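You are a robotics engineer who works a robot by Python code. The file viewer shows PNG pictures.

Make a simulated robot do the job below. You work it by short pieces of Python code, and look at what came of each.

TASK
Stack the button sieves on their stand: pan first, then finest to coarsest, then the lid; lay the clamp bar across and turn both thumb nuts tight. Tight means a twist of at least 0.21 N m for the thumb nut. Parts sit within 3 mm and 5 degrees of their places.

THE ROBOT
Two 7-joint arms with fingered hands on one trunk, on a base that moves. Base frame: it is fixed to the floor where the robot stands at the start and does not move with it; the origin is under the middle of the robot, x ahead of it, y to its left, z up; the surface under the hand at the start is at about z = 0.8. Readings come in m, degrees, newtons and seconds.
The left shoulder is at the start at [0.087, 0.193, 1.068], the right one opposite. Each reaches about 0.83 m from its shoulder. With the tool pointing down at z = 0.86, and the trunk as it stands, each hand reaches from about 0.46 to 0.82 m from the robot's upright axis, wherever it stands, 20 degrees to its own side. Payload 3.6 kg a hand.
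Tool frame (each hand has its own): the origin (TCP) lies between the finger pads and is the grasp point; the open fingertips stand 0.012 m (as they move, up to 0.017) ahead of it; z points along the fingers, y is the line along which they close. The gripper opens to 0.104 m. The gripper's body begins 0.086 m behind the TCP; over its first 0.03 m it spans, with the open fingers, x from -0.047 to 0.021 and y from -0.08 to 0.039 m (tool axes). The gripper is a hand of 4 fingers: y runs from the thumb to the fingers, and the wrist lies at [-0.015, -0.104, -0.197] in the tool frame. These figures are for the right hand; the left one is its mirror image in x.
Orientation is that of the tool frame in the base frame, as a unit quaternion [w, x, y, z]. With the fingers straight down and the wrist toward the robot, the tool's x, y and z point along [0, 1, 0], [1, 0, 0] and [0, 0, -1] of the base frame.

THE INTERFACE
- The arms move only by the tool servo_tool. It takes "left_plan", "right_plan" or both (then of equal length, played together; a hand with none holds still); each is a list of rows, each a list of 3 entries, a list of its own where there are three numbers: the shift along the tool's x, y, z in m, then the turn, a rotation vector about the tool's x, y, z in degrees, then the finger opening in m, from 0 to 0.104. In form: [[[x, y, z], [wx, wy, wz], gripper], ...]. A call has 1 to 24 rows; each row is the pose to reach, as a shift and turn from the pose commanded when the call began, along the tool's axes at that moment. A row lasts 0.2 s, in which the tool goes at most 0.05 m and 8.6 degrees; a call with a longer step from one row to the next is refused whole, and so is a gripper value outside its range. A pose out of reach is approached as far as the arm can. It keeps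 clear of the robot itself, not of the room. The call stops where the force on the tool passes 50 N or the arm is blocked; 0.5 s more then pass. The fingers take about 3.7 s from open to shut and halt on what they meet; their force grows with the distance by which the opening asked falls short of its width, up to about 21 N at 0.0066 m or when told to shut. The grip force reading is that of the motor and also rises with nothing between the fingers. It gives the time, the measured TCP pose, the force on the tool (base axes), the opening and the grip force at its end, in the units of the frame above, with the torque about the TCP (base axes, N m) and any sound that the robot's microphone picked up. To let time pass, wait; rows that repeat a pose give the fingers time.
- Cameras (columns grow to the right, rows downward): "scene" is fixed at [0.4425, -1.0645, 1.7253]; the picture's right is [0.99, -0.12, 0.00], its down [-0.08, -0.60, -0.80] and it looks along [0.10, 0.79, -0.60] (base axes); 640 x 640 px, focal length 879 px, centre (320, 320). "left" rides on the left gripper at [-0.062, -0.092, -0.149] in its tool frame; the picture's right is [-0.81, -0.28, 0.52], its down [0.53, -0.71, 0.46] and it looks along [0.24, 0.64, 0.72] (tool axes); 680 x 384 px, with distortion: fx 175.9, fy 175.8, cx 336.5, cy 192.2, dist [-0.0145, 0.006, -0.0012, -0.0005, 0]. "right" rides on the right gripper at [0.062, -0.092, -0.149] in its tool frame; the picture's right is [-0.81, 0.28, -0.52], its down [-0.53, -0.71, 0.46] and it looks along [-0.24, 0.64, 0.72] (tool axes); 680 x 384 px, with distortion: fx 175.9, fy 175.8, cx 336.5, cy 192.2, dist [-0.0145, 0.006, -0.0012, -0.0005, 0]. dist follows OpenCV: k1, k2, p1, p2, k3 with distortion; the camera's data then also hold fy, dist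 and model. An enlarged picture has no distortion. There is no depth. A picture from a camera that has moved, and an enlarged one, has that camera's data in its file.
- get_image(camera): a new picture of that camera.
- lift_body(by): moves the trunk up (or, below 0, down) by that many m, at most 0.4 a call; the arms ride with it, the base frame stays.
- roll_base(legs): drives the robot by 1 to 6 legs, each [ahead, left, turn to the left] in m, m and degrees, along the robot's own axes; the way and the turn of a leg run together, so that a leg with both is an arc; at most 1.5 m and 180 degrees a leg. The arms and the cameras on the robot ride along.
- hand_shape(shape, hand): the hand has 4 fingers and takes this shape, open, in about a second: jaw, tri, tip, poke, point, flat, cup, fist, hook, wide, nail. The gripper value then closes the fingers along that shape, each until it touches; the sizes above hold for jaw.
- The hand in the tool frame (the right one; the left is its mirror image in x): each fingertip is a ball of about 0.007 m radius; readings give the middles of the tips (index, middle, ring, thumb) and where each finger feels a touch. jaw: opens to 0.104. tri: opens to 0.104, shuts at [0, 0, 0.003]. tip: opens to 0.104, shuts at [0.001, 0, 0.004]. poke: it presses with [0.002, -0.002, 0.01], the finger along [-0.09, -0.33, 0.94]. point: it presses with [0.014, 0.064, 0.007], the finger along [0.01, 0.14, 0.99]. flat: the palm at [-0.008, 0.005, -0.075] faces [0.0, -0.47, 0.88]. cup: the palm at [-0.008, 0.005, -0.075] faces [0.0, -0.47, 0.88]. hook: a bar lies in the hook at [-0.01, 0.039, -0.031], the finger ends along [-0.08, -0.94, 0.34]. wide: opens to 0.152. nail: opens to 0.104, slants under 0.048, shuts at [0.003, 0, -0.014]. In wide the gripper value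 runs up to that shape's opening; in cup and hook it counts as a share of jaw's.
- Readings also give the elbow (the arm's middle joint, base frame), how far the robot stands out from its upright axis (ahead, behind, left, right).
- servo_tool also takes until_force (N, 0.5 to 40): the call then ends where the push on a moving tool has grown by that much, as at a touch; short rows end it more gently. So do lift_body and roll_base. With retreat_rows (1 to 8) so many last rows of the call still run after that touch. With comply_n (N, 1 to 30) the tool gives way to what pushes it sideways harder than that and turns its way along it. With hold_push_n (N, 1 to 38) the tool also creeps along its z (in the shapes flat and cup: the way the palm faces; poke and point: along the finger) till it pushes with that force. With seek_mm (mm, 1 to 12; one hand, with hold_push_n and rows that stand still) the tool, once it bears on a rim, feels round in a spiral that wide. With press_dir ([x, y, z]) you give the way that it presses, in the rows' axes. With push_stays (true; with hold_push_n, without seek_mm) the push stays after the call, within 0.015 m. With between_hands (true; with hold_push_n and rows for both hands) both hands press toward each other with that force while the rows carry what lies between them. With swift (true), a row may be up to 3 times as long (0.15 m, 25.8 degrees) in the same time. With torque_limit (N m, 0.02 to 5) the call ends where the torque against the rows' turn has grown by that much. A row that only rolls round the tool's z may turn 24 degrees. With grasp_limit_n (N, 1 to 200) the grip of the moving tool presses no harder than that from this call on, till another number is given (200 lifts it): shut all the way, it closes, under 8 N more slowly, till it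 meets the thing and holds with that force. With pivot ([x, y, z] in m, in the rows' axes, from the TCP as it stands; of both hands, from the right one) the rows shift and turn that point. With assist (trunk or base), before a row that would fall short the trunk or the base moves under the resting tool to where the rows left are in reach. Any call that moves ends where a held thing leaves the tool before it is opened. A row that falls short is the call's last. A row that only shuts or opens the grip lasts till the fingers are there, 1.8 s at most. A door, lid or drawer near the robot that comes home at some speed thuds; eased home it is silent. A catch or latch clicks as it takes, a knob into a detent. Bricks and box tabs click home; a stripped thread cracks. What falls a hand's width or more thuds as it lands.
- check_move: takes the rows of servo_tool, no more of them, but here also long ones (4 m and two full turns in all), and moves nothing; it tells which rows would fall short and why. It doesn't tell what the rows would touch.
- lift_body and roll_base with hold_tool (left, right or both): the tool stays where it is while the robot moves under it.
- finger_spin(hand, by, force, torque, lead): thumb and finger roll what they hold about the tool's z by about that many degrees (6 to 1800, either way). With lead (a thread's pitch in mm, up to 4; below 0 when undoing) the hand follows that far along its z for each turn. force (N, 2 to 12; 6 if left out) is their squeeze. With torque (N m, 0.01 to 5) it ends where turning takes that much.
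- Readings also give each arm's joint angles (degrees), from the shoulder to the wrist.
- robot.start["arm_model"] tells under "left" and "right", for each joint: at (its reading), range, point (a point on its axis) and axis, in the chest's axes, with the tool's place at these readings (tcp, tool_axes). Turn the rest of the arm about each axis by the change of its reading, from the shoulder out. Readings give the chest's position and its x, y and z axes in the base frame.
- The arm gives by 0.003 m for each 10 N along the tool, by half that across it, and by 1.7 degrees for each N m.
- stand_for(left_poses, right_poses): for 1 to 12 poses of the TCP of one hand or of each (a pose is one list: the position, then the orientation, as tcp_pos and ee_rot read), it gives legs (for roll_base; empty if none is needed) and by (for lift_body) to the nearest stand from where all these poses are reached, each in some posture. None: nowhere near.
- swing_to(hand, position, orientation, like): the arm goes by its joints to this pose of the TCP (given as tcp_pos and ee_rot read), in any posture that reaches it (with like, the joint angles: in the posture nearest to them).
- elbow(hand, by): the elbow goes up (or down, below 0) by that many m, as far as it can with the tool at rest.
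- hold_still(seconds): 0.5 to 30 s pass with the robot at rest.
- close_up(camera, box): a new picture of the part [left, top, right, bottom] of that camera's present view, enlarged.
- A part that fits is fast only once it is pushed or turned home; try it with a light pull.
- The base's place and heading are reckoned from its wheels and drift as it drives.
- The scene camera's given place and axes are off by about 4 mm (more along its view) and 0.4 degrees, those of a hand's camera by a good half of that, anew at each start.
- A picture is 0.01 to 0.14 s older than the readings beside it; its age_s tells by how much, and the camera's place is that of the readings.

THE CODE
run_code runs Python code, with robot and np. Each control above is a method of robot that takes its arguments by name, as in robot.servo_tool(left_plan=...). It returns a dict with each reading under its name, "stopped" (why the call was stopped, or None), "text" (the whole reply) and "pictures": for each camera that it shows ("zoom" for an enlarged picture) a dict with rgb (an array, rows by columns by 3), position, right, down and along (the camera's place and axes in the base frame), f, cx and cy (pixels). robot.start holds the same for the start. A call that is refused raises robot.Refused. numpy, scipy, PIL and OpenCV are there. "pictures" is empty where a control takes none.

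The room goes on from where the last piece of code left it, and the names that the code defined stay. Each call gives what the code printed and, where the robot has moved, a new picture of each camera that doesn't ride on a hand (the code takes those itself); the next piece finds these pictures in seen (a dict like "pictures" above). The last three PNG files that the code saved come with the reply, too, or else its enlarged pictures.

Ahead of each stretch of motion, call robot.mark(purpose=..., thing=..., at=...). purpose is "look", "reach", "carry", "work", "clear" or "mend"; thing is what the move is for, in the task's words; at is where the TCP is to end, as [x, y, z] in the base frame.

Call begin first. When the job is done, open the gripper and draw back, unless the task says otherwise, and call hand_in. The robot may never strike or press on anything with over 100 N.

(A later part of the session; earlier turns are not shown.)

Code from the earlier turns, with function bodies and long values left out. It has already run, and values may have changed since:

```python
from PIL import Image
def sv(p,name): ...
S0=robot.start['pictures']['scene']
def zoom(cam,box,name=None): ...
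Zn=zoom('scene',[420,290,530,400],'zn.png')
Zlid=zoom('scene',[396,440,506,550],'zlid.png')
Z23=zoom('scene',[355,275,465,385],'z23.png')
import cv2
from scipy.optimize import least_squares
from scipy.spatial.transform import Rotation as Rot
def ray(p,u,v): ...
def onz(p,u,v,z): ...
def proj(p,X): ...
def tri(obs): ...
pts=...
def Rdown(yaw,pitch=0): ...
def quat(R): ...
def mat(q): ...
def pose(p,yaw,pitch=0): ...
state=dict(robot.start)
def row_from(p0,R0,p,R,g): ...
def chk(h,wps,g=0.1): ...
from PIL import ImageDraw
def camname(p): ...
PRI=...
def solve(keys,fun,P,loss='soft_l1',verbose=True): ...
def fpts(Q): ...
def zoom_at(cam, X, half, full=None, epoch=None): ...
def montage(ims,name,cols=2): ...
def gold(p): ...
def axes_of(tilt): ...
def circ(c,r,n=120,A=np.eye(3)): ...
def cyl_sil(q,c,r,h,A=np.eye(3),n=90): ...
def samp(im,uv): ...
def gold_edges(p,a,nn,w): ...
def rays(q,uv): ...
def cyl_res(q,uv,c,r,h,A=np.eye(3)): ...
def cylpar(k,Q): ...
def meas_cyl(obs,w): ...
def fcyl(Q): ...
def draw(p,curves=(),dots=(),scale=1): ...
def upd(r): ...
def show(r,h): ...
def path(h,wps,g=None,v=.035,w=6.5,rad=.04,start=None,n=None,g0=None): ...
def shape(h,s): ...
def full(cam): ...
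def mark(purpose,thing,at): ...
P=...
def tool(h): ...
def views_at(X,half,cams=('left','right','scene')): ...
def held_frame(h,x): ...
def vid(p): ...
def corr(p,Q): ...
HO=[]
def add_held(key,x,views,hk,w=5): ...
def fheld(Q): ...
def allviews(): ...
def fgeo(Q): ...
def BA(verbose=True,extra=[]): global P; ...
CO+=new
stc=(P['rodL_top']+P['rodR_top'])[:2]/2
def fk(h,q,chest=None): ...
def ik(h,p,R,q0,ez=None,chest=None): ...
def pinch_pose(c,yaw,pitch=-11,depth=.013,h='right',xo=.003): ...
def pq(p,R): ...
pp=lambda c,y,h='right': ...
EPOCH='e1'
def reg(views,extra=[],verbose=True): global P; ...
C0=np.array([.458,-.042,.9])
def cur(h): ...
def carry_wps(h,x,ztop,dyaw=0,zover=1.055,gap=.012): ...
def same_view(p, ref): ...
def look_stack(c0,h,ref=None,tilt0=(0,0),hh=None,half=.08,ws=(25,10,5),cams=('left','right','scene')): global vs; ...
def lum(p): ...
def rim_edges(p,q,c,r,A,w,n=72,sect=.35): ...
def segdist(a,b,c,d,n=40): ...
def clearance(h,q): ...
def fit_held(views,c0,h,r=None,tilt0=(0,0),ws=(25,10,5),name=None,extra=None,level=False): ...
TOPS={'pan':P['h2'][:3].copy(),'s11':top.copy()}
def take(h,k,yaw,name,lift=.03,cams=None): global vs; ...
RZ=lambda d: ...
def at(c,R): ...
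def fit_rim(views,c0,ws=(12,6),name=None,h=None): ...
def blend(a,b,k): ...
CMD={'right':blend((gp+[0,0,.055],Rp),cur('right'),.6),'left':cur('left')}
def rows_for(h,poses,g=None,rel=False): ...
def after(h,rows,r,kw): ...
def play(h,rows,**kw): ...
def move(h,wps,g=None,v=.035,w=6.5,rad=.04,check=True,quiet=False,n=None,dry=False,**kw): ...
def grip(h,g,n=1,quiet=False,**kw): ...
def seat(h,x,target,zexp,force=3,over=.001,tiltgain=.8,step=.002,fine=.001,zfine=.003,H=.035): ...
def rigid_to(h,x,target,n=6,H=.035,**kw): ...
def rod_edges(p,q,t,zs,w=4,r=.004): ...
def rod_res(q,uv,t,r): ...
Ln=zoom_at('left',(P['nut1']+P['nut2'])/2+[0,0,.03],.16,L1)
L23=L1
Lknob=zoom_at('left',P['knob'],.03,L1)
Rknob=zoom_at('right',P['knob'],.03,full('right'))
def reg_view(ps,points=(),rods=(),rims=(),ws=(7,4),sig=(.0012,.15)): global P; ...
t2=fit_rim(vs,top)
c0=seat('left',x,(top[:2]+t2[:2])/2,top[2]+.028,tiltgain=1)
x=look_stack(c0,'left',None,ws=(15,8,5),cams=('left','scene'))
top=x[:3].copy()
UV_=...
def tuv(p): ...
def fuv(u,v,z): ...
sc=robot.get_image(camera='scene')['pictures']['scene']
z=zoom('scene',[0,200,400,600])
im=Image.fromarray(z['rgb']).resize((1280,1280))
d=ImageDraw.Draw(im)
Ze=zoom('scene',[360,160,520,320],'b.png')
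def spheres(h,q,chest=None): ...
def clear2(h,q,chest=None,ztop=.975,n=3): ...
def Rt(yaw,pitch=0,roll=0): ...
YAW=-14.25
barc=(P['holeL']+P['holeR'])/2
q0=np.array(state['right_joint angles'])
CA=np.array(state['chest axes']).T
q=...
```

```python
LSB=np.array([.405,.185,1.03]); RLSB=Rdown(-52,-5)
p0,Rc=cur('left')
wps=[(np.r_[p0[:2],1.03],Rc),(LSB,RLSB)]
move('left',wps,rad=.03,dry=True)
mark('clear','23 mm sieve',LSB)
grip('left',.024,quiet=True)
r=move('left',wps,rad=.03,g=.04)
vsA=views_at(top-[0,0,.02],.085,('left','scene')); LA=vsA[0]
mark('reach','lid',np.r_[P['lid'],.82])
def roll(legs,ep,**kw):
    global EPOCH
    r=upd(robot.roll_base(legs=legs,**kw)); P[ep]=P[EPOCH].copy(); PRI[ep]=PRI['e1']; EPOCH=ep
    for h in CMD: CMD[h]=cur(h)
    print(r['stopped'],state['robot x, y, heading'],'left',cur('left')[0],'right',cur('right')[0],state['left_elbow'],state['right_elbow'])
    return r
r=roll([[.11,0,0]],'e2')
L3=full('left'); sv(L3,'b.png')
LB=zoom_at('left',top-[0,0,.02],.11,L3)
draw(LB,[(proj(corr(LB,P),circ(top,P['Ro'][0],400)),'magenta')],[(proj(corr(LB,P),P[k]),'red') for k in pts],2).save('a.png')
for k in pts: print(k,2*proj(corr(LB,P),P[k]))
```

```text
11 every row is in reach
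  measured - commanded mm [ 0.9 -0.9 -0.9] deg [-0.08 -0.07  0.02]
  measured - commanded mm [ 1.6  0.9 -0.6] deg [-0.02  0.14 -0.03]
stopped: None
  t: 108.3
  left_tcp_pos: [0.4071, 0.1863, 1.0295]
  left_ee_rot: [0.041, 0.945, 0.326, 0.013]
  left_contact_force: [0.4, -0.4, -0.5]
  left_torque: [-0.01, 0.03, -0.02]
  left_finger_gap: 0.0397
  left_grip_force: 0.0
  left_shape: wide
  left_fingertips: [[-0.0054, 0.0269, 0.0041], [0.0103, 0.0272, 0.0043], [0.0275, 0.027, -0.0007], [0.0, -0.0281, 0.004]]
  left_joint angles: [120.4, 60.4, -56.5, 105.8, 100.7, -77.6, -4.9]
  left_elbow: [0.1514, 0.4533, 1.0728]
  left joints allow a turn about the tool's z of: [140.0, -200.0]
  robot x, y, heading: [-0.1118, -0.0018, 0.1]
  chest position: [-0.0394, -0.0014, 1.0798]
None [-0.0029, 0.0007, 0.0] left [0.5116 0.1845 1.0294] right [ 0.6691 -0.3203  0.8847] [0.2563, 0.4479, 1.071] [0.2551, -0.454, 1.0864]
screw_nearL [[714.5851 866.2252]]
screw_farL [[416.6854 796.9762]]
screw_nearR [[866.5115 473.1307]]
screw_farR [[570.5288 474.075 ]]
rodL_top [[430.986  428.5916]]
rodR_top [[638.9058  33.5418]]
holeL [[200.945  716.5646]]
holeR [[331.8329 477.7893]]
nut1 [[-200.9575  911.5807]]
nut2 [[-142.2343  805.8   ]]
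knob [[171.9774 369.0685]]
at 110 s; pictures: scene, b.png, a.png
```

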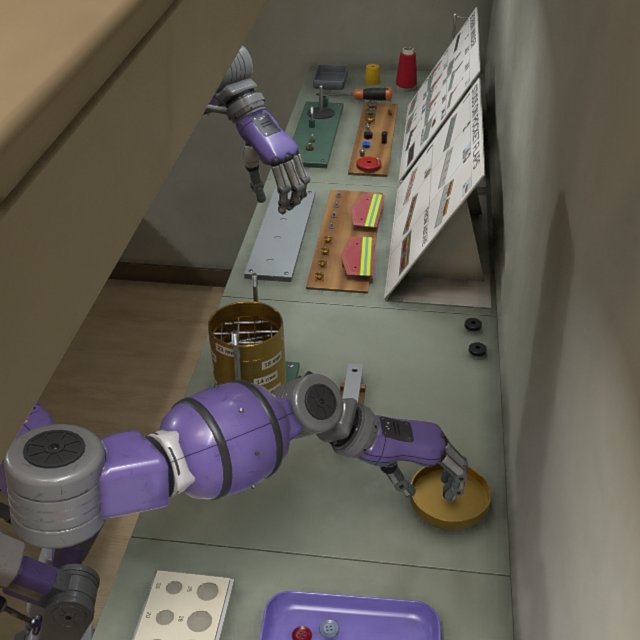

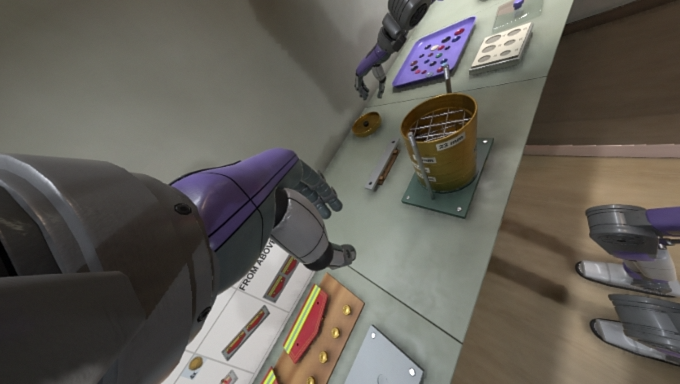

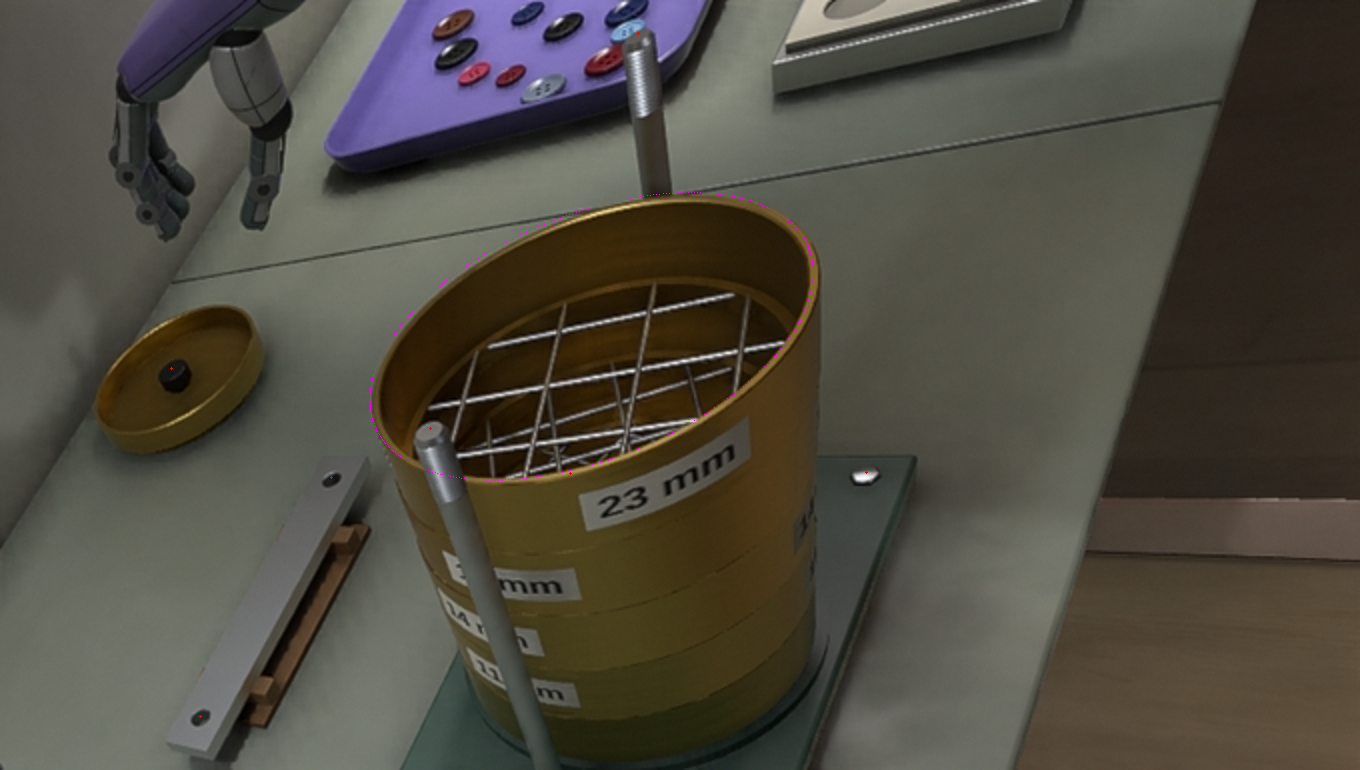

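```python
LrL=zoom_at('left',P['rodL_top']-[0,0,.02],.01,L3); LrR=zoom_at('left',P['rodR_top']-[0,0,.02],.01,L3)
Lsc=zoom_at('left',(P['screw_nearL']+P['screw_farL'])/2,.04,L3)
R3=full('right'); Rk=zoom_at('right',P['knob'],.062,R3)
montage([draw(p,[(proj(corr(p,P),circ(P[k],.0028,24)),'red') for k in pts]) for p in (LrL,LrR,Lsc)]+[draw(Rk,[(cyl_sil(corr(Rk,P),*cylpar('lid',P),n=300)[0],'cyan'),(proj(corr(Rk,P),circ(P['knob'],.01,40)),'red')])],'a.png')
for p in (LrL,LrR,Lsc,Rk):
    print({k:proj(corr(p,P),P[k])[0].round(1).tolist() for k in pts if 0<proj(corr(p,P),P[k])[0,0]<680 and 0<proj(corr(p,P),P[k])[0,1]<385})
print('knee R',tri([(corr(S0,P),100,590),(corr(L3,P),587,218)]),'knee L',tri([(corr(S0,P),107,500),(corr(L3,P),610,308)]),'toe',onz(corr(L3,P),577,267,0),onz(corr(L3,P),590,323,0))
q=corr(Lknob,P); c=np.r_[P['lid'],0]
montage([draw(p,[(proj(corr(p,P),circ(c+[0,0,z],r,60)),col) for z,r,col in[(.8215,.0098,'red'),(.8135,.0098,'yellow'),(.8085,.007,'cyan'),(.8085,.052,'cyan')]]) for p in (Lknob,Rknob,Zlid)],'b.png')
```

```text
{'screw_farR': [460.6, 181.1], 'rodL_top': [316.9, 134.3], 'holeR': [214.8, 184.9], 'knob': [50.2, 73.0]}
{'rodR_top': [331.1, 119.0]}
{'screw_nearL': [499.0, 227.5], 'screw_farL': [190.5, 155.8]}
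{'knob': [357.8, 181.9]}
knee R (array([ 0.1743, -0.1078,  0.4666]), [1.0, 1.0]) knee L (array([0.1738, 0.1025, 0.4569]), [3.4, 3.4]) toe [ 0.0821 -0.1073  0.    ] [0.0861 0.0894 0.    ]
at 110 s; pictures: a.png, b.png
```

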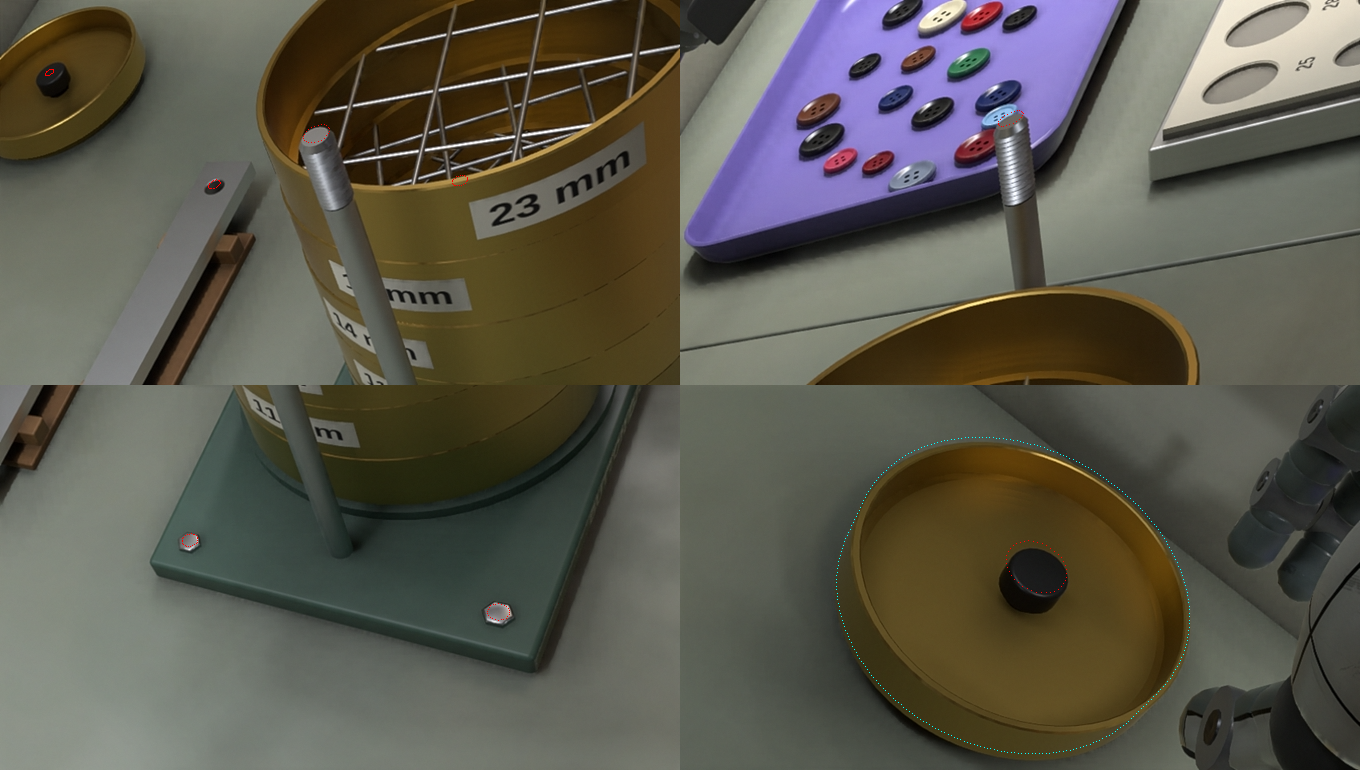

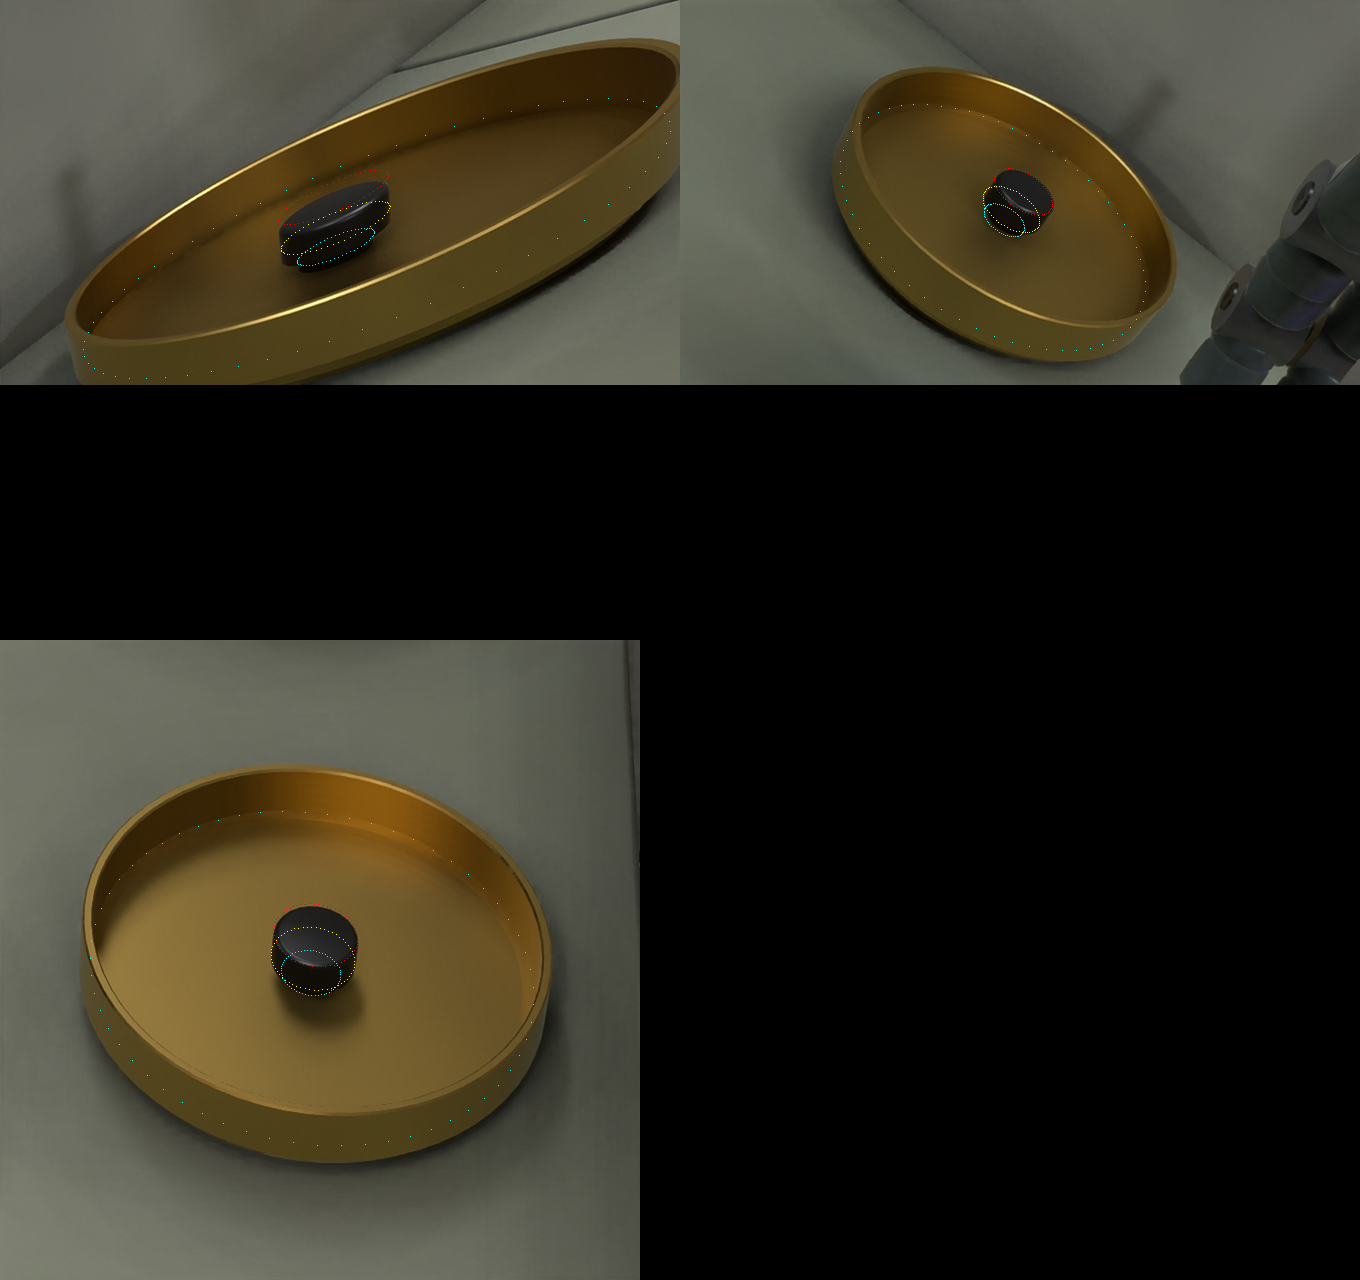

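```python
for p,k,uv in [(LrL,'rodL_top',(316.5,136)),(LrR,'rodR_top',(331.5,121)),(LrL,'holeR',(214,186.5)),(LrL,'knob',(52,73)),(Lsc,'screw_farL',(189.5,157)),(Lsc,'screw_nearL',(497.5,228.5)),(LB,'screw_nearR',(432.5,238)),(LB,'holeL',(100.2,359))]: pts[k].append((p,*uv))
new=[[Rk,'lid',None]]; meas_cyl(new,12); CO+=new
reg([LB,Rk],['e2'])
LREF=LB
for h in CMD: CMD[h]=cur(h)
Rg=Rdown(-8)
gp=np.r_[P['lid'],.8205]+Rg[:,0]*.002
mark('reach','lid',gp)
r=move('right',[(gp+[0,0,.045],Rg),(gp+[0,0,.022],Rg)],v=.025,w=4,g=.034)
def in_hand(h,X,half):
    return zoom_at(h,X,half,full(h))
Rk=in_hand('right',P['knob']-[0,0,.005],.065)
xl=fit_held([Rk],np.r_[P['lid'],P['zl']],P['hl'][0],ws=(15,8,5),level=True,name='a.png'); print(P['lid'],P['zl'])
```

```text
v_l_0.4011_0.2295_1.1695 [ 0.0002  0.0001 -0.0001  0.0007  0.0012 -0.0005] +- [0.4 0.4 0.4 0.8 0.8 0.9]
v_r_0.5410_-0.2517_1.0000 [ 0.0002 -0.0003  0.      0.0008  0.0006  0.0001] +- [0.4 0.5 0.4 1.4 1.3 1.4]
e2 [-0.0004 -0.0005  0.0002 -0.0002 -0.0001  0.0008] +- [0.4 0.4 0.3 0.5 0.5 1.2]
rms 0.5063196979208187 94
  measured - commanded mm [-1.3 -0.7  0.1] deg [-0.01 -0.    0.18]
stopped: None
  t: 111.9
  right_tcp_pos: [0.7113, -0.2731, 0.8423]
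  right_ee_rot: [0.0, 0.754, 0.657, 0.0]
  right_contact_force: [-1.3, 0.4, -0.6]
  right_torque: [0.0, 0.03, 0.01]
  right_finger_gap: 0.0323
  right_grip_force: 0.1
  right_shape: wide
  right_fingertips: [[0.006, 0.0241, 0.004], [-0.0114, 0.0239, 0.0032], [-0.0272, 0.0244, -0.0003], [0.0009, -0.0242, 0.0026]]
  right_joint angles: [128.9, 40.8, -104.3, 68.4, -108.1, 51.7, -134.7]
  right_elbow: [0.3376, -0.3782, 1.0828]
  right joints allow a turn about the tool's z of: [70.0, -20.0]
  robot x, y, heading: [-0.0024, 0.0007, 0.0]
  chest position: [0.0664, -0.0014, 1.0806]
centre [ 0.7129 -0.274   0.824 ] bottom [ 0.7129 -0.274   0.789 ] tilt deg [0. 0.] res [(56, 18, 0.08)]
[ 0.7122 -0.2747] [0.8227]
at 112 s; pictures: scene, a.png
```

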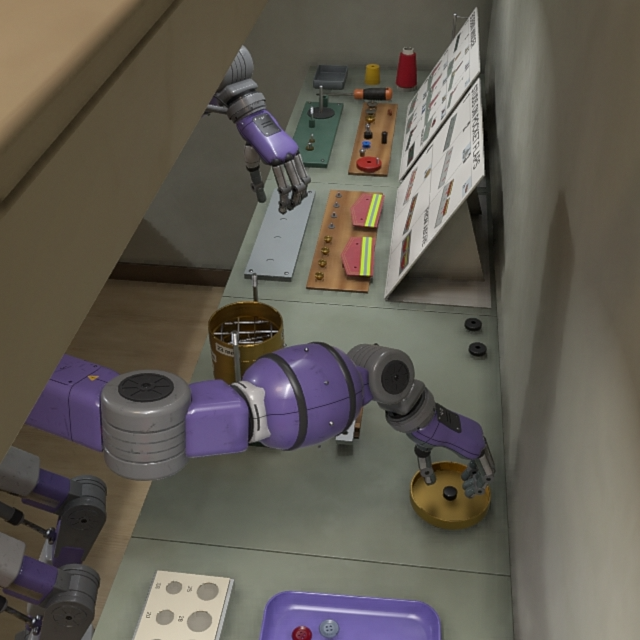

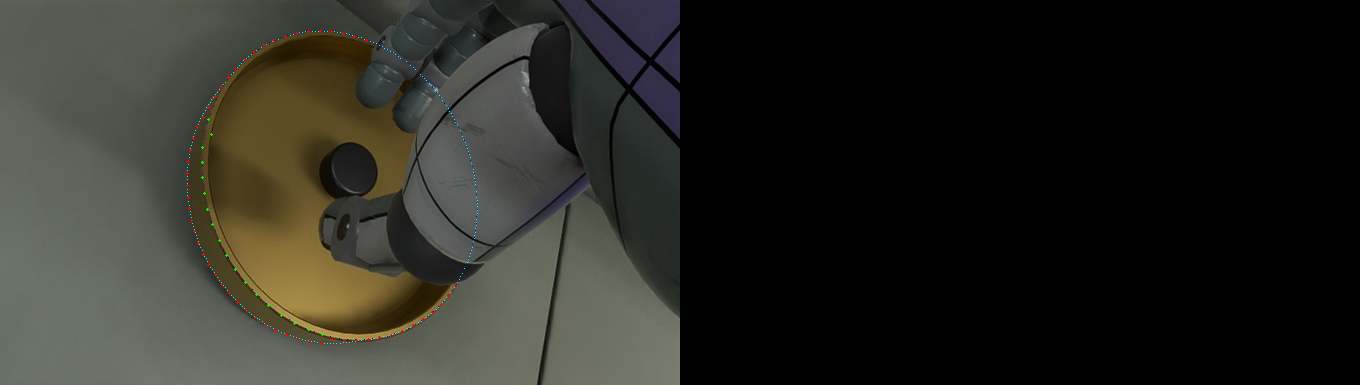

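```python
gp=np.r_[(P['lid']+xl[:2])/2,.8207]+Rg[:,0]*.002
mark('reach','lid',gp)
r=move('right',[(gp,Rg)],v=.008,quiet=True)
print(cur('right')[0],state['right_contact_force'],state.get('right_touch') if 'right_touch' in r else None)
r=grip('right',0,n=2,grasp_limit_n=10)
mark('carry','lid',np.r_[top[:2],.972])
r=move('right',[(gp+[0,0,.03],Rg)],v=.012)
p1,Rc=cur('right'); c0=p1+Rc@[-.002,0,-.002]
vs=views_at(c0-[0,0,.008],.07,('right','scene','left')); same_view(vs[2],LREF)
x=fit_held(vs,c0,.0165,name='a.png',ws=(30,15,10,5))
print('in tool',Rc.T@(x[:3]-p1))
```

```text
measured - commanded mm [-1.6  0.2 -0.6] deg [ 0.15 -0.01 -0.23]
[ 0.7112 -0.2722  0.8201] [0.4, -0.5, 0.1] None
  measured - commanded mm [-1.   0.4 -0.2] deg [ 0.1  -0.01 -0.15]
stopped: None
  t: 115.2
  right_tcp_pos: [0.7114, -0.2716, 0.82]
  right_ee_rot: [-0.001, 0.756, 0.654, 0.001]
  right_contact_force: [-0.9, 0.3, 0.0]
  right_mean force: [0.34, 0.24, 0.26]
  right_torque: [0.01, 0.03, -0.03]
  right_finger_gap: 0.0091
  right_grip_force: 7.2
  right_shape: wide
  right_fingertips: [[0.0061, 0.0076, 0.0027], [-0.0103, 0.0148, 0.0043], [-0.0264, 0.0071, -0.0002], [-0.0011, -0.012, 0.0034]]
  right_touch: [[0.0009, 0.0061, 0.0033], [-0.0101, 0.0102, 0.0039], -, [-0.0015, -0.0077, 0.0027]]
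  right_joint angles: [126.7, 40.0, -104.7, 67.3, -109.7, 49.8, -133.2]
  right_elbow: [0.3402, -0.3734, 1.0666]
  right joints allow a turn about the tool's z of: [70.0, -20.0]
  robot x, y, heading: [-0.0024, 0.0007, 0.0]
  chest position: [0.0663, -0.0013, 1.0806]
stopped: stopped in row 5 (right hand): the held thing left the tool; the commanded pose is now the measured one
  t: 116.3
  right_tcp_pos: [0.7112, -0.2742, 0.847]
  right_ee_rot: [-0.001, 0.756, 0.654, 0.001]
  right_contact_force: [0.7, 0.5, -0.5]
  right_torque: [-0.03, -0.01, -0.01]
  right_finger_gap: 0.0024
  right_grip_force: 0.0
  right_shape: wide
  right_fingertips: [[0.0057, 0.0053, 0.0039], [-0.0105, 0.0091, 0.0044], [-0.0268, 0.0039, 0.0002], [0.0001, -0.0094, 0.0026]]
  right_joint angles: [129.1, 40.7, -103.7, 68.1, -108.1, 52.6, -134.8]
  right_elbow: [0.3377, -0.3745, 1.0821]
  right joints allow a turn about the tool's z of: [70.0, -20.0]
  robot x, y, heading: [-0.0024, 0.0007, 0.0]
  chest position: [0.0663, -0.0014, 1.0806]
  stopped in row 5 (right hand): the held thing left the tool; the commanded pose is now the measured one
centre [ 0.708  -0.2816  0.8213] bottom [ 0.7081 -0.2817  0.7863] tilt deg [-0.2409 -0.2299] res [(62, 18, 0.55), (64, 20, 0.16), (70, 17, 0.22)]
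in tool [-0.0075 -0.002   0.026 ]
at 116 s; pictures: scene, a.png
```

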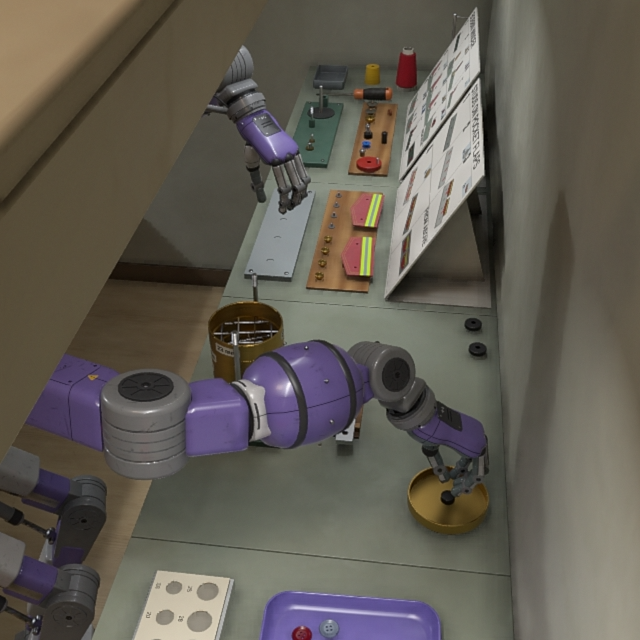

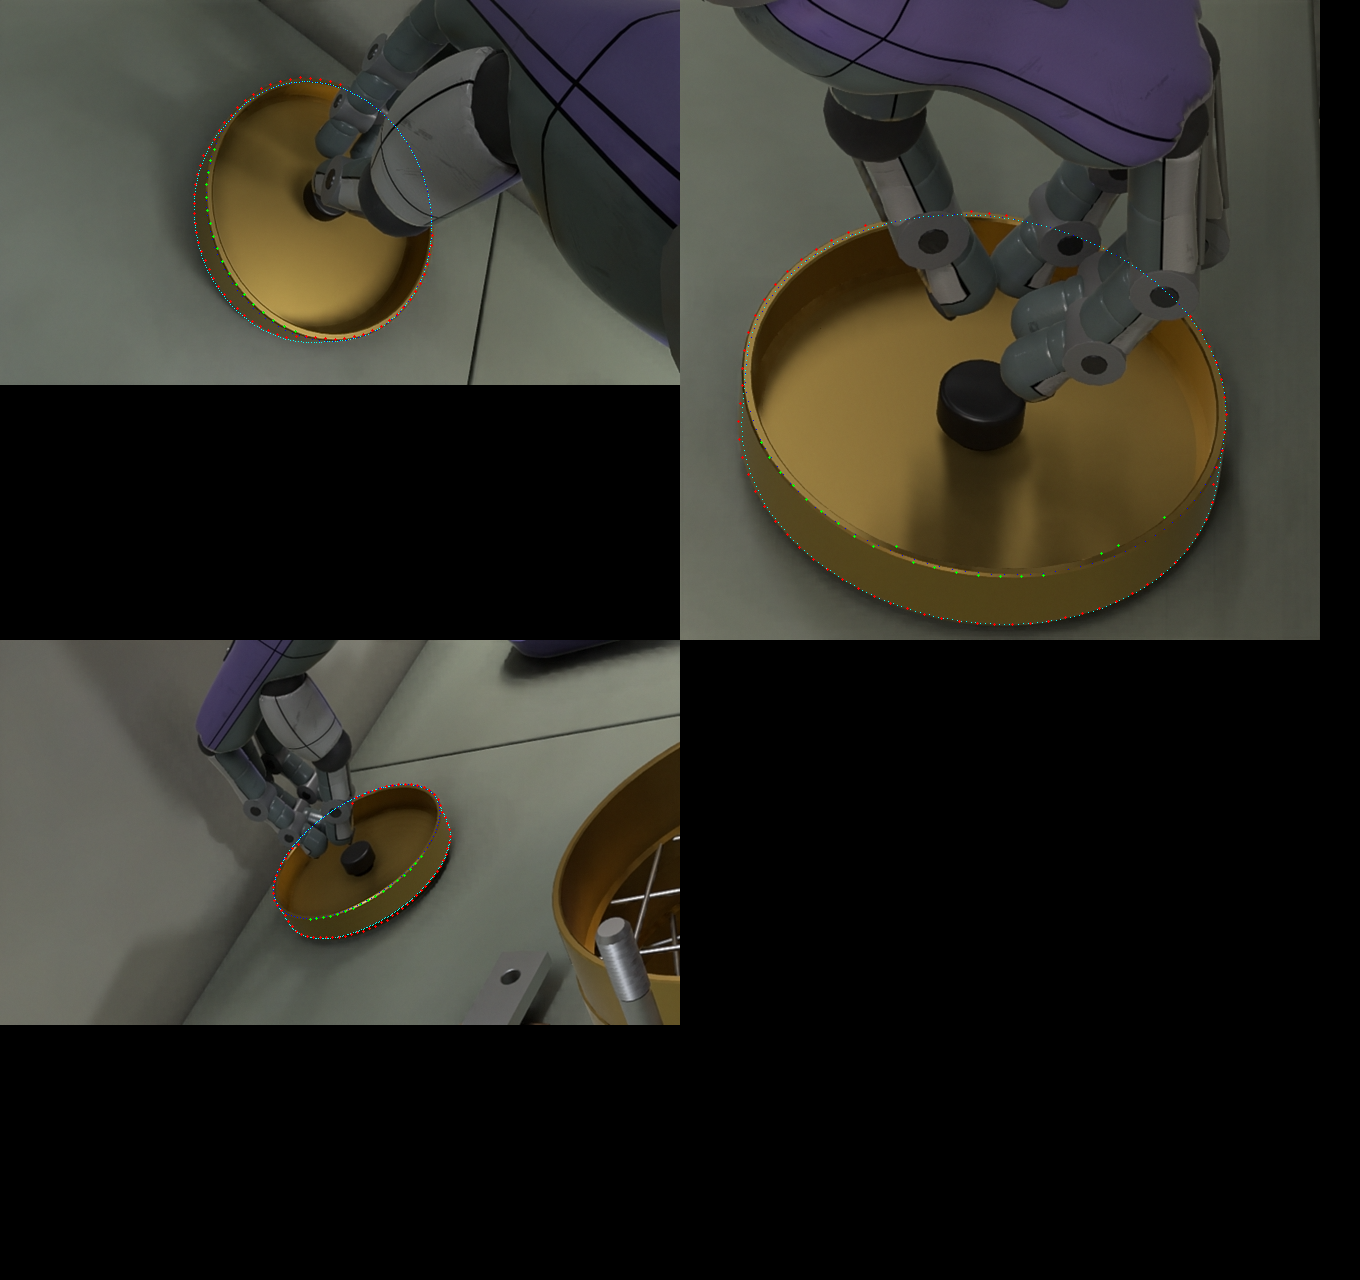

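```python
xl=fit_held([vs[0]],x[:3],P['hl'][0],ws=(8,5),level=True)
lidc=(x[:2]+xl[:2])/2
gp=np.r_[lidc,.8205]-Rg[:,0]*.0025
mark('mend','lid',gp)
r=move('right',[(gp+[0,0,.022],Rg),(gp+[0,0,.018],Rg),(gp,Rg)],v=.005,g=.032,quiet=True,rad=.004,n=13)
print(gp,cur('right')[0],state['right_contact_force'],state['right_finger_gap'])
Rk=in_hand('right',np.r_[lidc,.816],.065)
xl=fit_held([Rk],np.r_[lidc,P['zl']],P['hl'][0],ws=(15,8,5),level=True,name='a.png')
p1,Rc=cur('right'); print('in tool',Rc.T@(xl[:3]-p1), Rc.T@(x[:3]-p1))
```

```text
centre [ 0.7086 -0.2809  0.8238] bottom [ 0.7086 -0.2809  0.7888] tilt deg [0. 0.] res [(62, 17, 0.11)]
  measured - commanded mm [ 0.7 -0.   1. ] deg [ 0.15 -0.01 -0.23]
[ 0.7079 -0.2837  0.8205] [ 0.7086 -0.2837  0.8215] [0.1, 0.3, -0.6] 0.0319
centre [ 0.7087 -0.2813  0.8236] bottom [ 0.7087 -0.2813  0.7886] tilt deg [0. 0.] res [(58, 17, 0.08)]
in tool [ 0.0024 -0.0003 -0.0021] [ 0.002  -0.0009  0.0002]
at 119 s; pictures: scene, a.png
```

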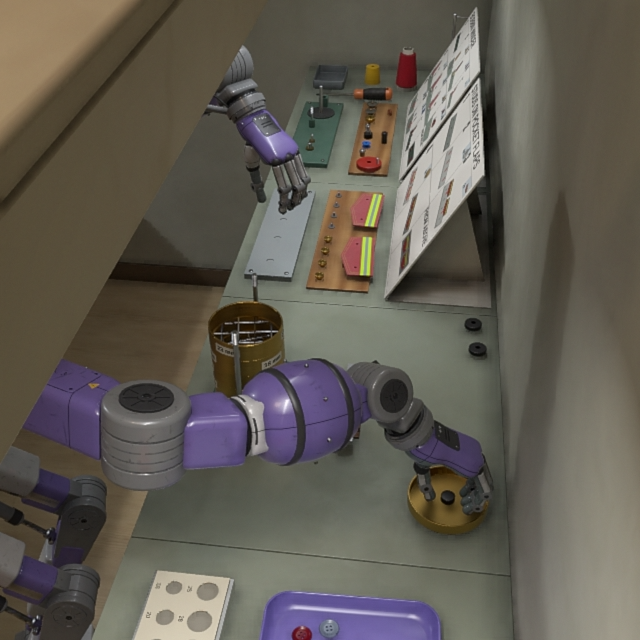

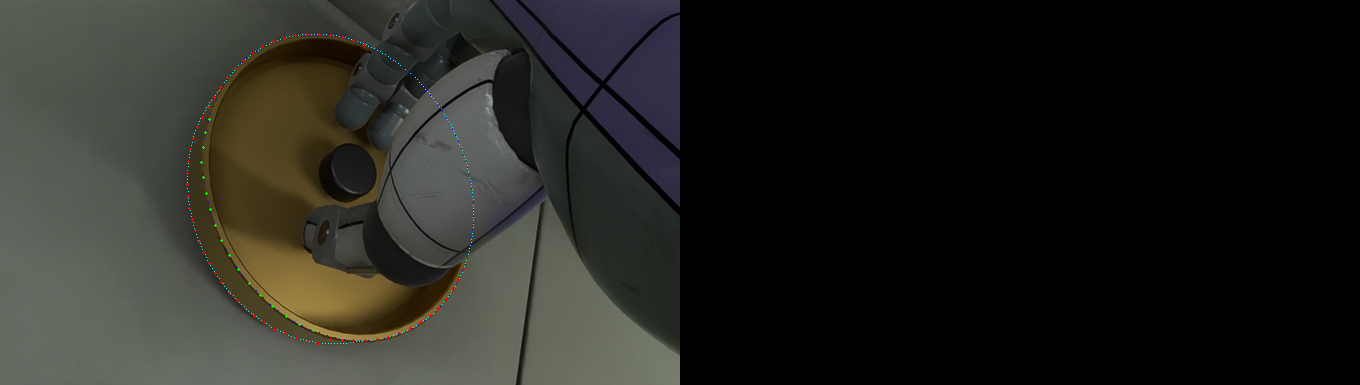

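```python
r=grip('right',0,n=2,grasp_limit_n=12)
```

```text
measured - commanded mm [0.3 0.4 0.8] deg [ 0.01 -0.08 -0.06]
stopped: None
  t: 121.3
  right_tcp_pos: [0.7087, -0.283, 0.8214]
  right_ee_rot: [0.0, 0.756, 0.655, 0.001]
  right_contact_force: [0.2, -0.6, 0.5]
  right_mean force: [-0.06, -0.19, 0.09]
  right_torque: [-0.02, 0.02, 0.01]
  right_finger_gap: 0.0112
  right_grip_force: 9.5
  right_shape: wide
  right_fingertips: [[0.0057, 0.0113, 0.0046], [-0.0112, 0.0126, 0.004], [-0.0271, 0.0073, 0.0001], [-0.0003, -0.0146, 0.0026]]
  right_touch: [[0.0028, 0.0074, 0.0046], [-0.0085, 0.0083, 0.0052], -, [-0.0013, -0.0089, 0.0024]]
  right_joint angles: [126.5, 41.6, -104.1, 67.9, -109.6, 49.7, -134.4]
  right_elbow: [0.337, -0.3762, 1.0708]
  right joints allow a turn about the tool's z of: [70.0, -20.0]
  robot x, y, heading: [-0.0024, 0.0007, 0.0]
  chest position: [0.0663, -0.0013, 1.0806]
at 121 s; pictures: scene
```

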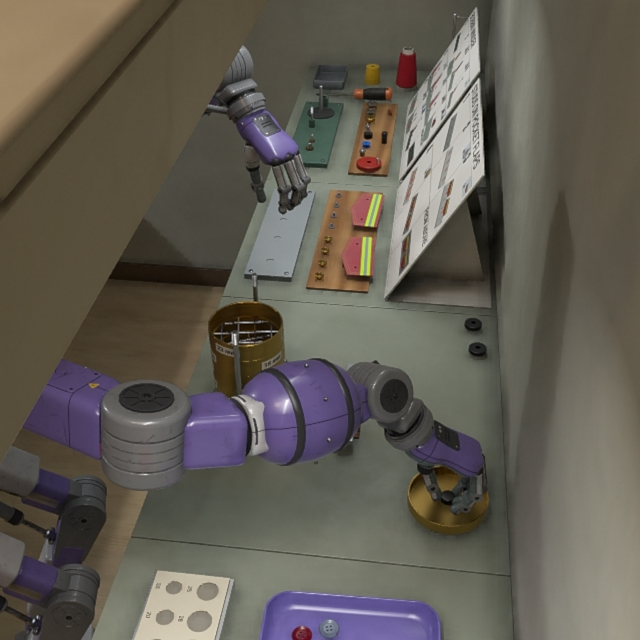

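```python
Rf=full('right'); Rk=zoom_at('right',np.r_[lidc,.816],.065,Rf)
xl=fit_held([Rk],np.r_[lidc,P['zl']],P['hl'][0],ws=(25,8,5),level=True)
p1,Rc=cur('right'); print('in tool',Rc.T@(xl[:3]-p1))
vs=views_at(p1,.02,('right','scene','left')); same_view(vs[2],LREF)
def draw_tips(p,h,curves=[]):
    q=corr(p,P); p1,Rc=cur(h); cs=[]
    for t in state[h+'_fingertips']:
        c=p1+Rc@t; v=c-q['position']; v/=np.linalg.norm(v); a=np.cross(v,[0,0,1.]); a/=np.linalg.norm(a); b=np.cross(v,a)
        cs.append((proj(q,circ(c,.007,60,np.c_[a,b,v])),'yellow'))
    return draw(p,cs+curves)
montage([draw_tips(p,'right',[(proj(corr(p,P),circ(np.r_[xl[:2],.821],.0098,50)),'red')]) for p in vs],'a.png')
```

```text
centre [ 0.7085 -0.2815  0.8237] bottom [ 0.7085 -0.2815  0.7887] tilt deg [0.     0.0001] res [(61, 16, 0.08)]
in tool [ 0.0018 -0.0003 -0.002 ]
at 121 s; pictures: a.png
```

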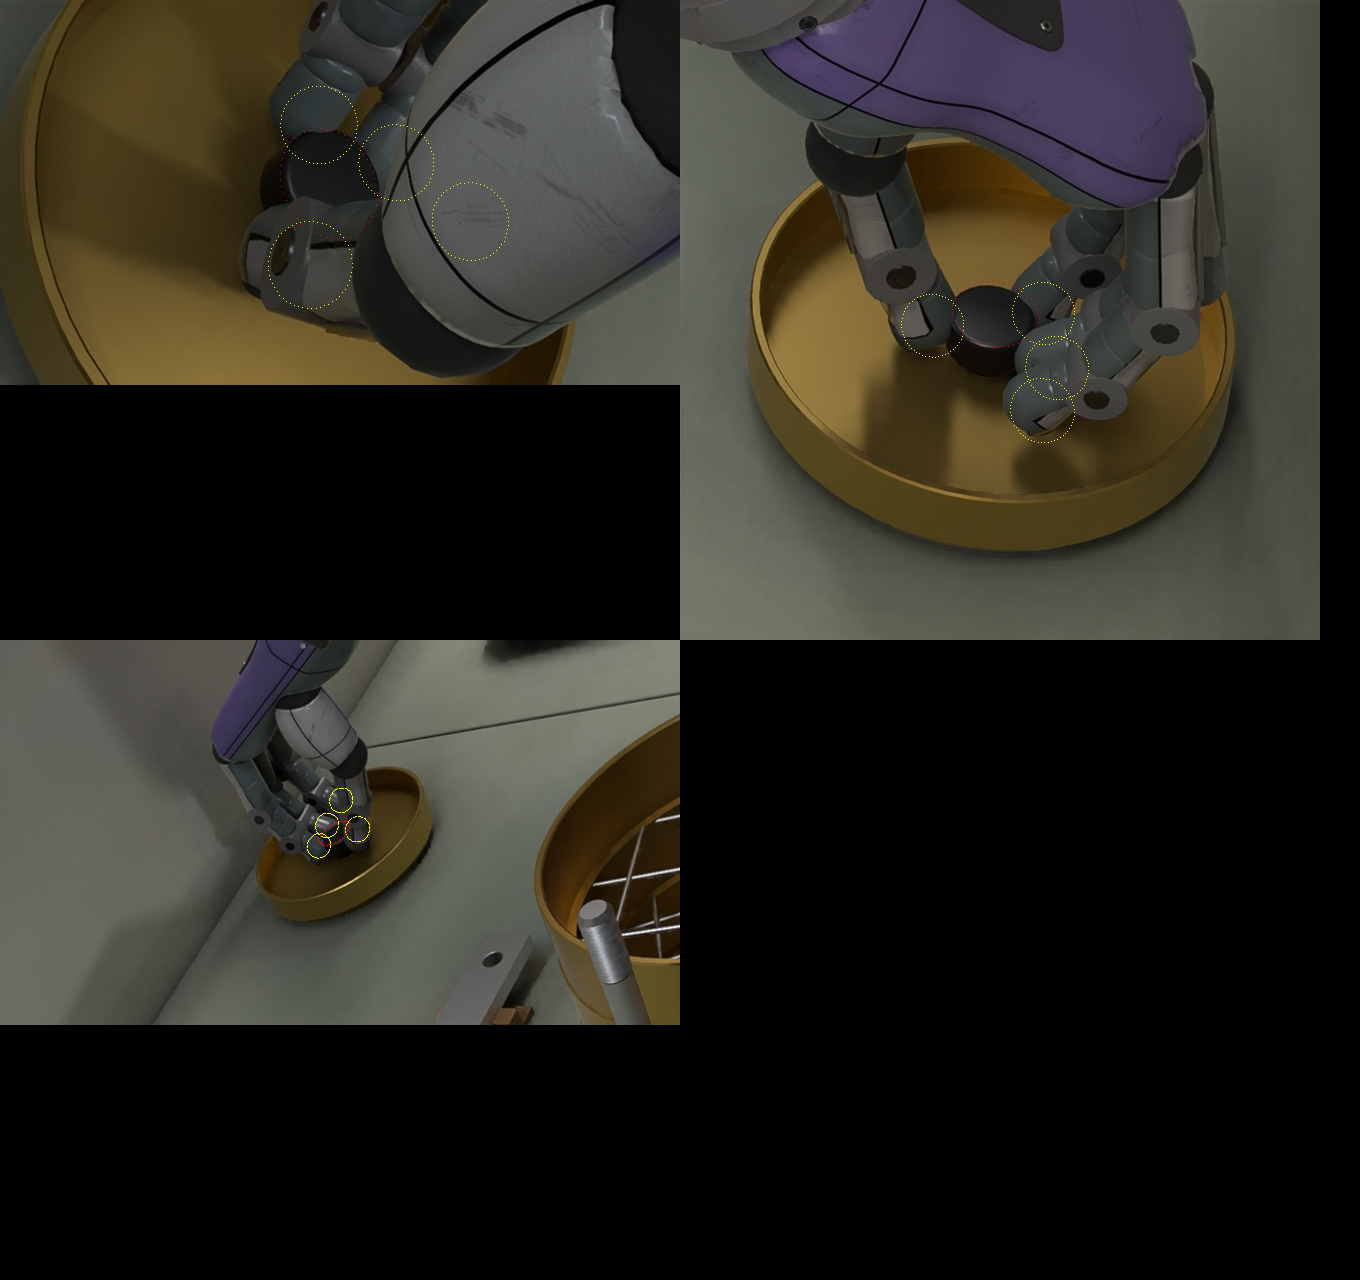

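```python
# touch-based hand-eye constraints: (view, measured tool pose as read, part centre in my world, part centre in the tool by touch, sigmas)
def circfit(T,r):
    T=np.array([t for t in T if t is not None])[:,:2]
    return least_squares(lambda c:np.linalg.norm(T-c,axis=1)-r,T.mean(0)).x
print('knob',circfit(state['right_touch'],.0095),circfit([state['right_fingertips'][i] for i in(0,1,3)],.0147))
print('pan',circfit([[-0.0056,0.0506],[0.0089,0.0499],[0.0242,0.0453],[0.0006,-0.0569]],.054),circfit([[-0.0072,0.0512],[0.0092,0.0497],[0.0244,0.0448],[0.0001,-0.0577]],.054))
Lf=full('left'); pl,Rl_=cur('left')
vl=[zoom_at('left',pl,.03,Lf),zoom_at('scene',pl,.03)]
montage([draw_tips(p,'left') for p in vl],'a.png')
Pold=dict(P)
P['e0']=np.zeros(6); PRI['e0']=np.r_[.01,.01,.01,1e-5,1e-5,1e-5]
for e in('e1','e2'): PRI[e]=np.r_[.01,.01,.01,.0005,.0005,.01]
allp=[p for o in pts.values() for p,_,_ in o]+[o[0] for o in CO]+[o[0] for o in HO]
for p in allp:
    if p['cam']!='scene' and not p.get('epoch'): p['epoch']='e0'
def towld(Q,e,p,R):
    b=Q[e]; Rz=cv2.Rodrigues(np.array(b[3:]))[0]; return Rz@(np.array(p)-C0)+C0+b[:3],Rz@R
TC=[('e2',state['right_tcp_pos'],mat(state['right_ee_rot']),np.r_[lidc,.82],[-.0033,-.0002,0],[.0007,.0007,1]),
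    ('e2',[0.7114,-0.2716,0.82],mat([-0.001,0.756,0.654,0.001]),np.r_[P['lid'],.82],[-.0075,.0004,0],[.0015,.001,1]),
    ('e0',[0.4576,-0.0441,0.8508],mat([-0.016,0.788,0.616,0.016]),P['h1'][:3].copy(),[-.0005,-.003,-.0075],[.002,.0007,.001]),
    ('e0',[0.5596,-0.2619,0.8267],mat([0.003,0.789,0.615,0.004]),np.r_[P['s11'],P['zs']],[0,0,-.0077],[1,1,.001]),
    ('e0',[0.5258,0.1394,0.8256],mat([0.003,0.789,0.614,0.001]),np.r_[P['pan'],P['zp']],[0,0,-.0079],[1,1,.001])]
def ftc(Q):
    r=[]
    for e,p,R,c,t,s in TC:
        pw,Rw=towld(Q,e,p,R); r.append((Rw.T@(c-pw)-t)/s)
    r.append(np.array([Q['e1'][2]-Q['e0'][2],Q['e2'][2]-Q['e0'][2]])/.0004)
    return np.concatenate(r)
for v in allviews(): PRI[v]=np.r_[[.0007]*3,[np.radians(.1)]*3]
P=solve(['right','left','e0','e1','e2']+allviews(),lambda Q:np.r_[fpts(Q),fcyl(Q)*.5,fheld(Q)*.7,ftc(Q)],P)
print(ftc(P).round(1))
montage([draw_tips(p,'left') for p in vl]+[draw_tips(p,'right') for p in vs[:2]],'b.png')
```

```text
knob [-0.0035  0.0003] [-0.0036 -0.0001]
pan [ 0.     -0.0031] [-0.001  -0.0031]
right [ 0.0006 -0.0008  0.001  -0.     -0.0016  0.0026] +- [0.8 0.7 0.7 1.1 1.  1.2]
left [ 0.0026 -0.0022  0.0007 -0.0006 -0.0014  0.0031] +- [0.8 0.7 0.6 1.  0.9 0.9]
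e0 [-0.0006  0.0031  0.001   0.     -0.      0.    ] +- [0.5 0.8 0.6 0.  0.  0. ]
e1 [-0.0011  0.0027  0.001  -0.     -0.0001 -0.0017] +- [1.  1.  0.7 0.5 0.5 2.1]
e2 [0.0003 0.0034 0.0011 0.     0.     0.0006] +- [0.6 0.8 0.7 0.5 0.5 1.5]
v_l_0.3524_-0.0869_0.9984 [-0.0012 -0.     -0.0001 -0.0023 -0.0018 -0.0009] +- [0.5 0.4 0.4 1.8 1.8 1.3]
v_l_0.4011_0.2295_1.1695 [-0.     -0.0005  0.0005  0.0006  0.0006 -0.0007] +- [0.6 0.6 0.5 1.2 1.1 1.3]
v_l_0.4183_0.0971_1.0321 [ 0.0001 -0.0003 -0.0001  0.0025  0.0006  0.    ] +- [0.4 0.4 0.4 1.  0.9 1. ]
v_l_0.4259_0.1704_1.2850 [ 0.0006  0.0005 -0.0006 -0.001   0.      0.0001] +- [0.5 0.5 0.4 1.  1.  1. ]
v_l_0.4394_0.1946_1.1173 [ 0.0006 -0.0002  0.0002  0.001   0.0001  0.0002] +- [0.6 0.6 0.6 1.5 1.4 1.5]
v_l_0.4396_0.1950_1.1175 [ 0.0001  0.0003  0.0001 -0.0008 -0.0001  0.0025] +- [0.5 0.5 0.5 1.2 1.2 1.4]
v_r_0.3767_-0.1328_1.3046 [-0.0002  0.      0.0003  0.0002 -0.0006 -0.001 ] +- [0.4 0.4 0.4 1.1 1.1 1.2]
v_r_0.3767_-0.1328_1.3047 [ 0.     -0.     -0.0003 -0.0002 -0.0005 -0.    ] +- [0.6 0.6 0.6 1.5 1.3 1.6]
v_r_0.3768_-0.1328_1.3046 [-0.0001  0.0003 -0.0001 -0.0002 -0.0003  0.0004] +- [0.5 0.5 0.6 1.3 1.2 1.5]
v_r_0.4168_-0.1662_0.9797 [-0.0003 -0.0003 -0.0002  0.0005 -0.0006  0.0001] +- [0.6 0.6 0.7 1.7 1.7 1.7]
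v_r_0.4823_-0.1789_1.0196 [ 0.0002 -0.0006  0.0009  0.0002  0.0006  0.0014] +- [0.5 0.5 0.5 1.2 1.2 1.3]
v_r_0.5410_-0.2517_1.0000 [ 0.0005  0.0005 -0.0004 -0.0004  0.001  -0.0003] +- [0.6 0.6 0.6 1.6 1.7 1.7]
rms 0.5291219577496041 1880
[ 2.  -0.5  0.   0.6  0.9  0.  -0.1 -0.1 -0.6 -0.  -0.   0.6 -0.  -0.  -0.2 -0.2  0.1]
at 121 s; pictures: a.png, b.png
```

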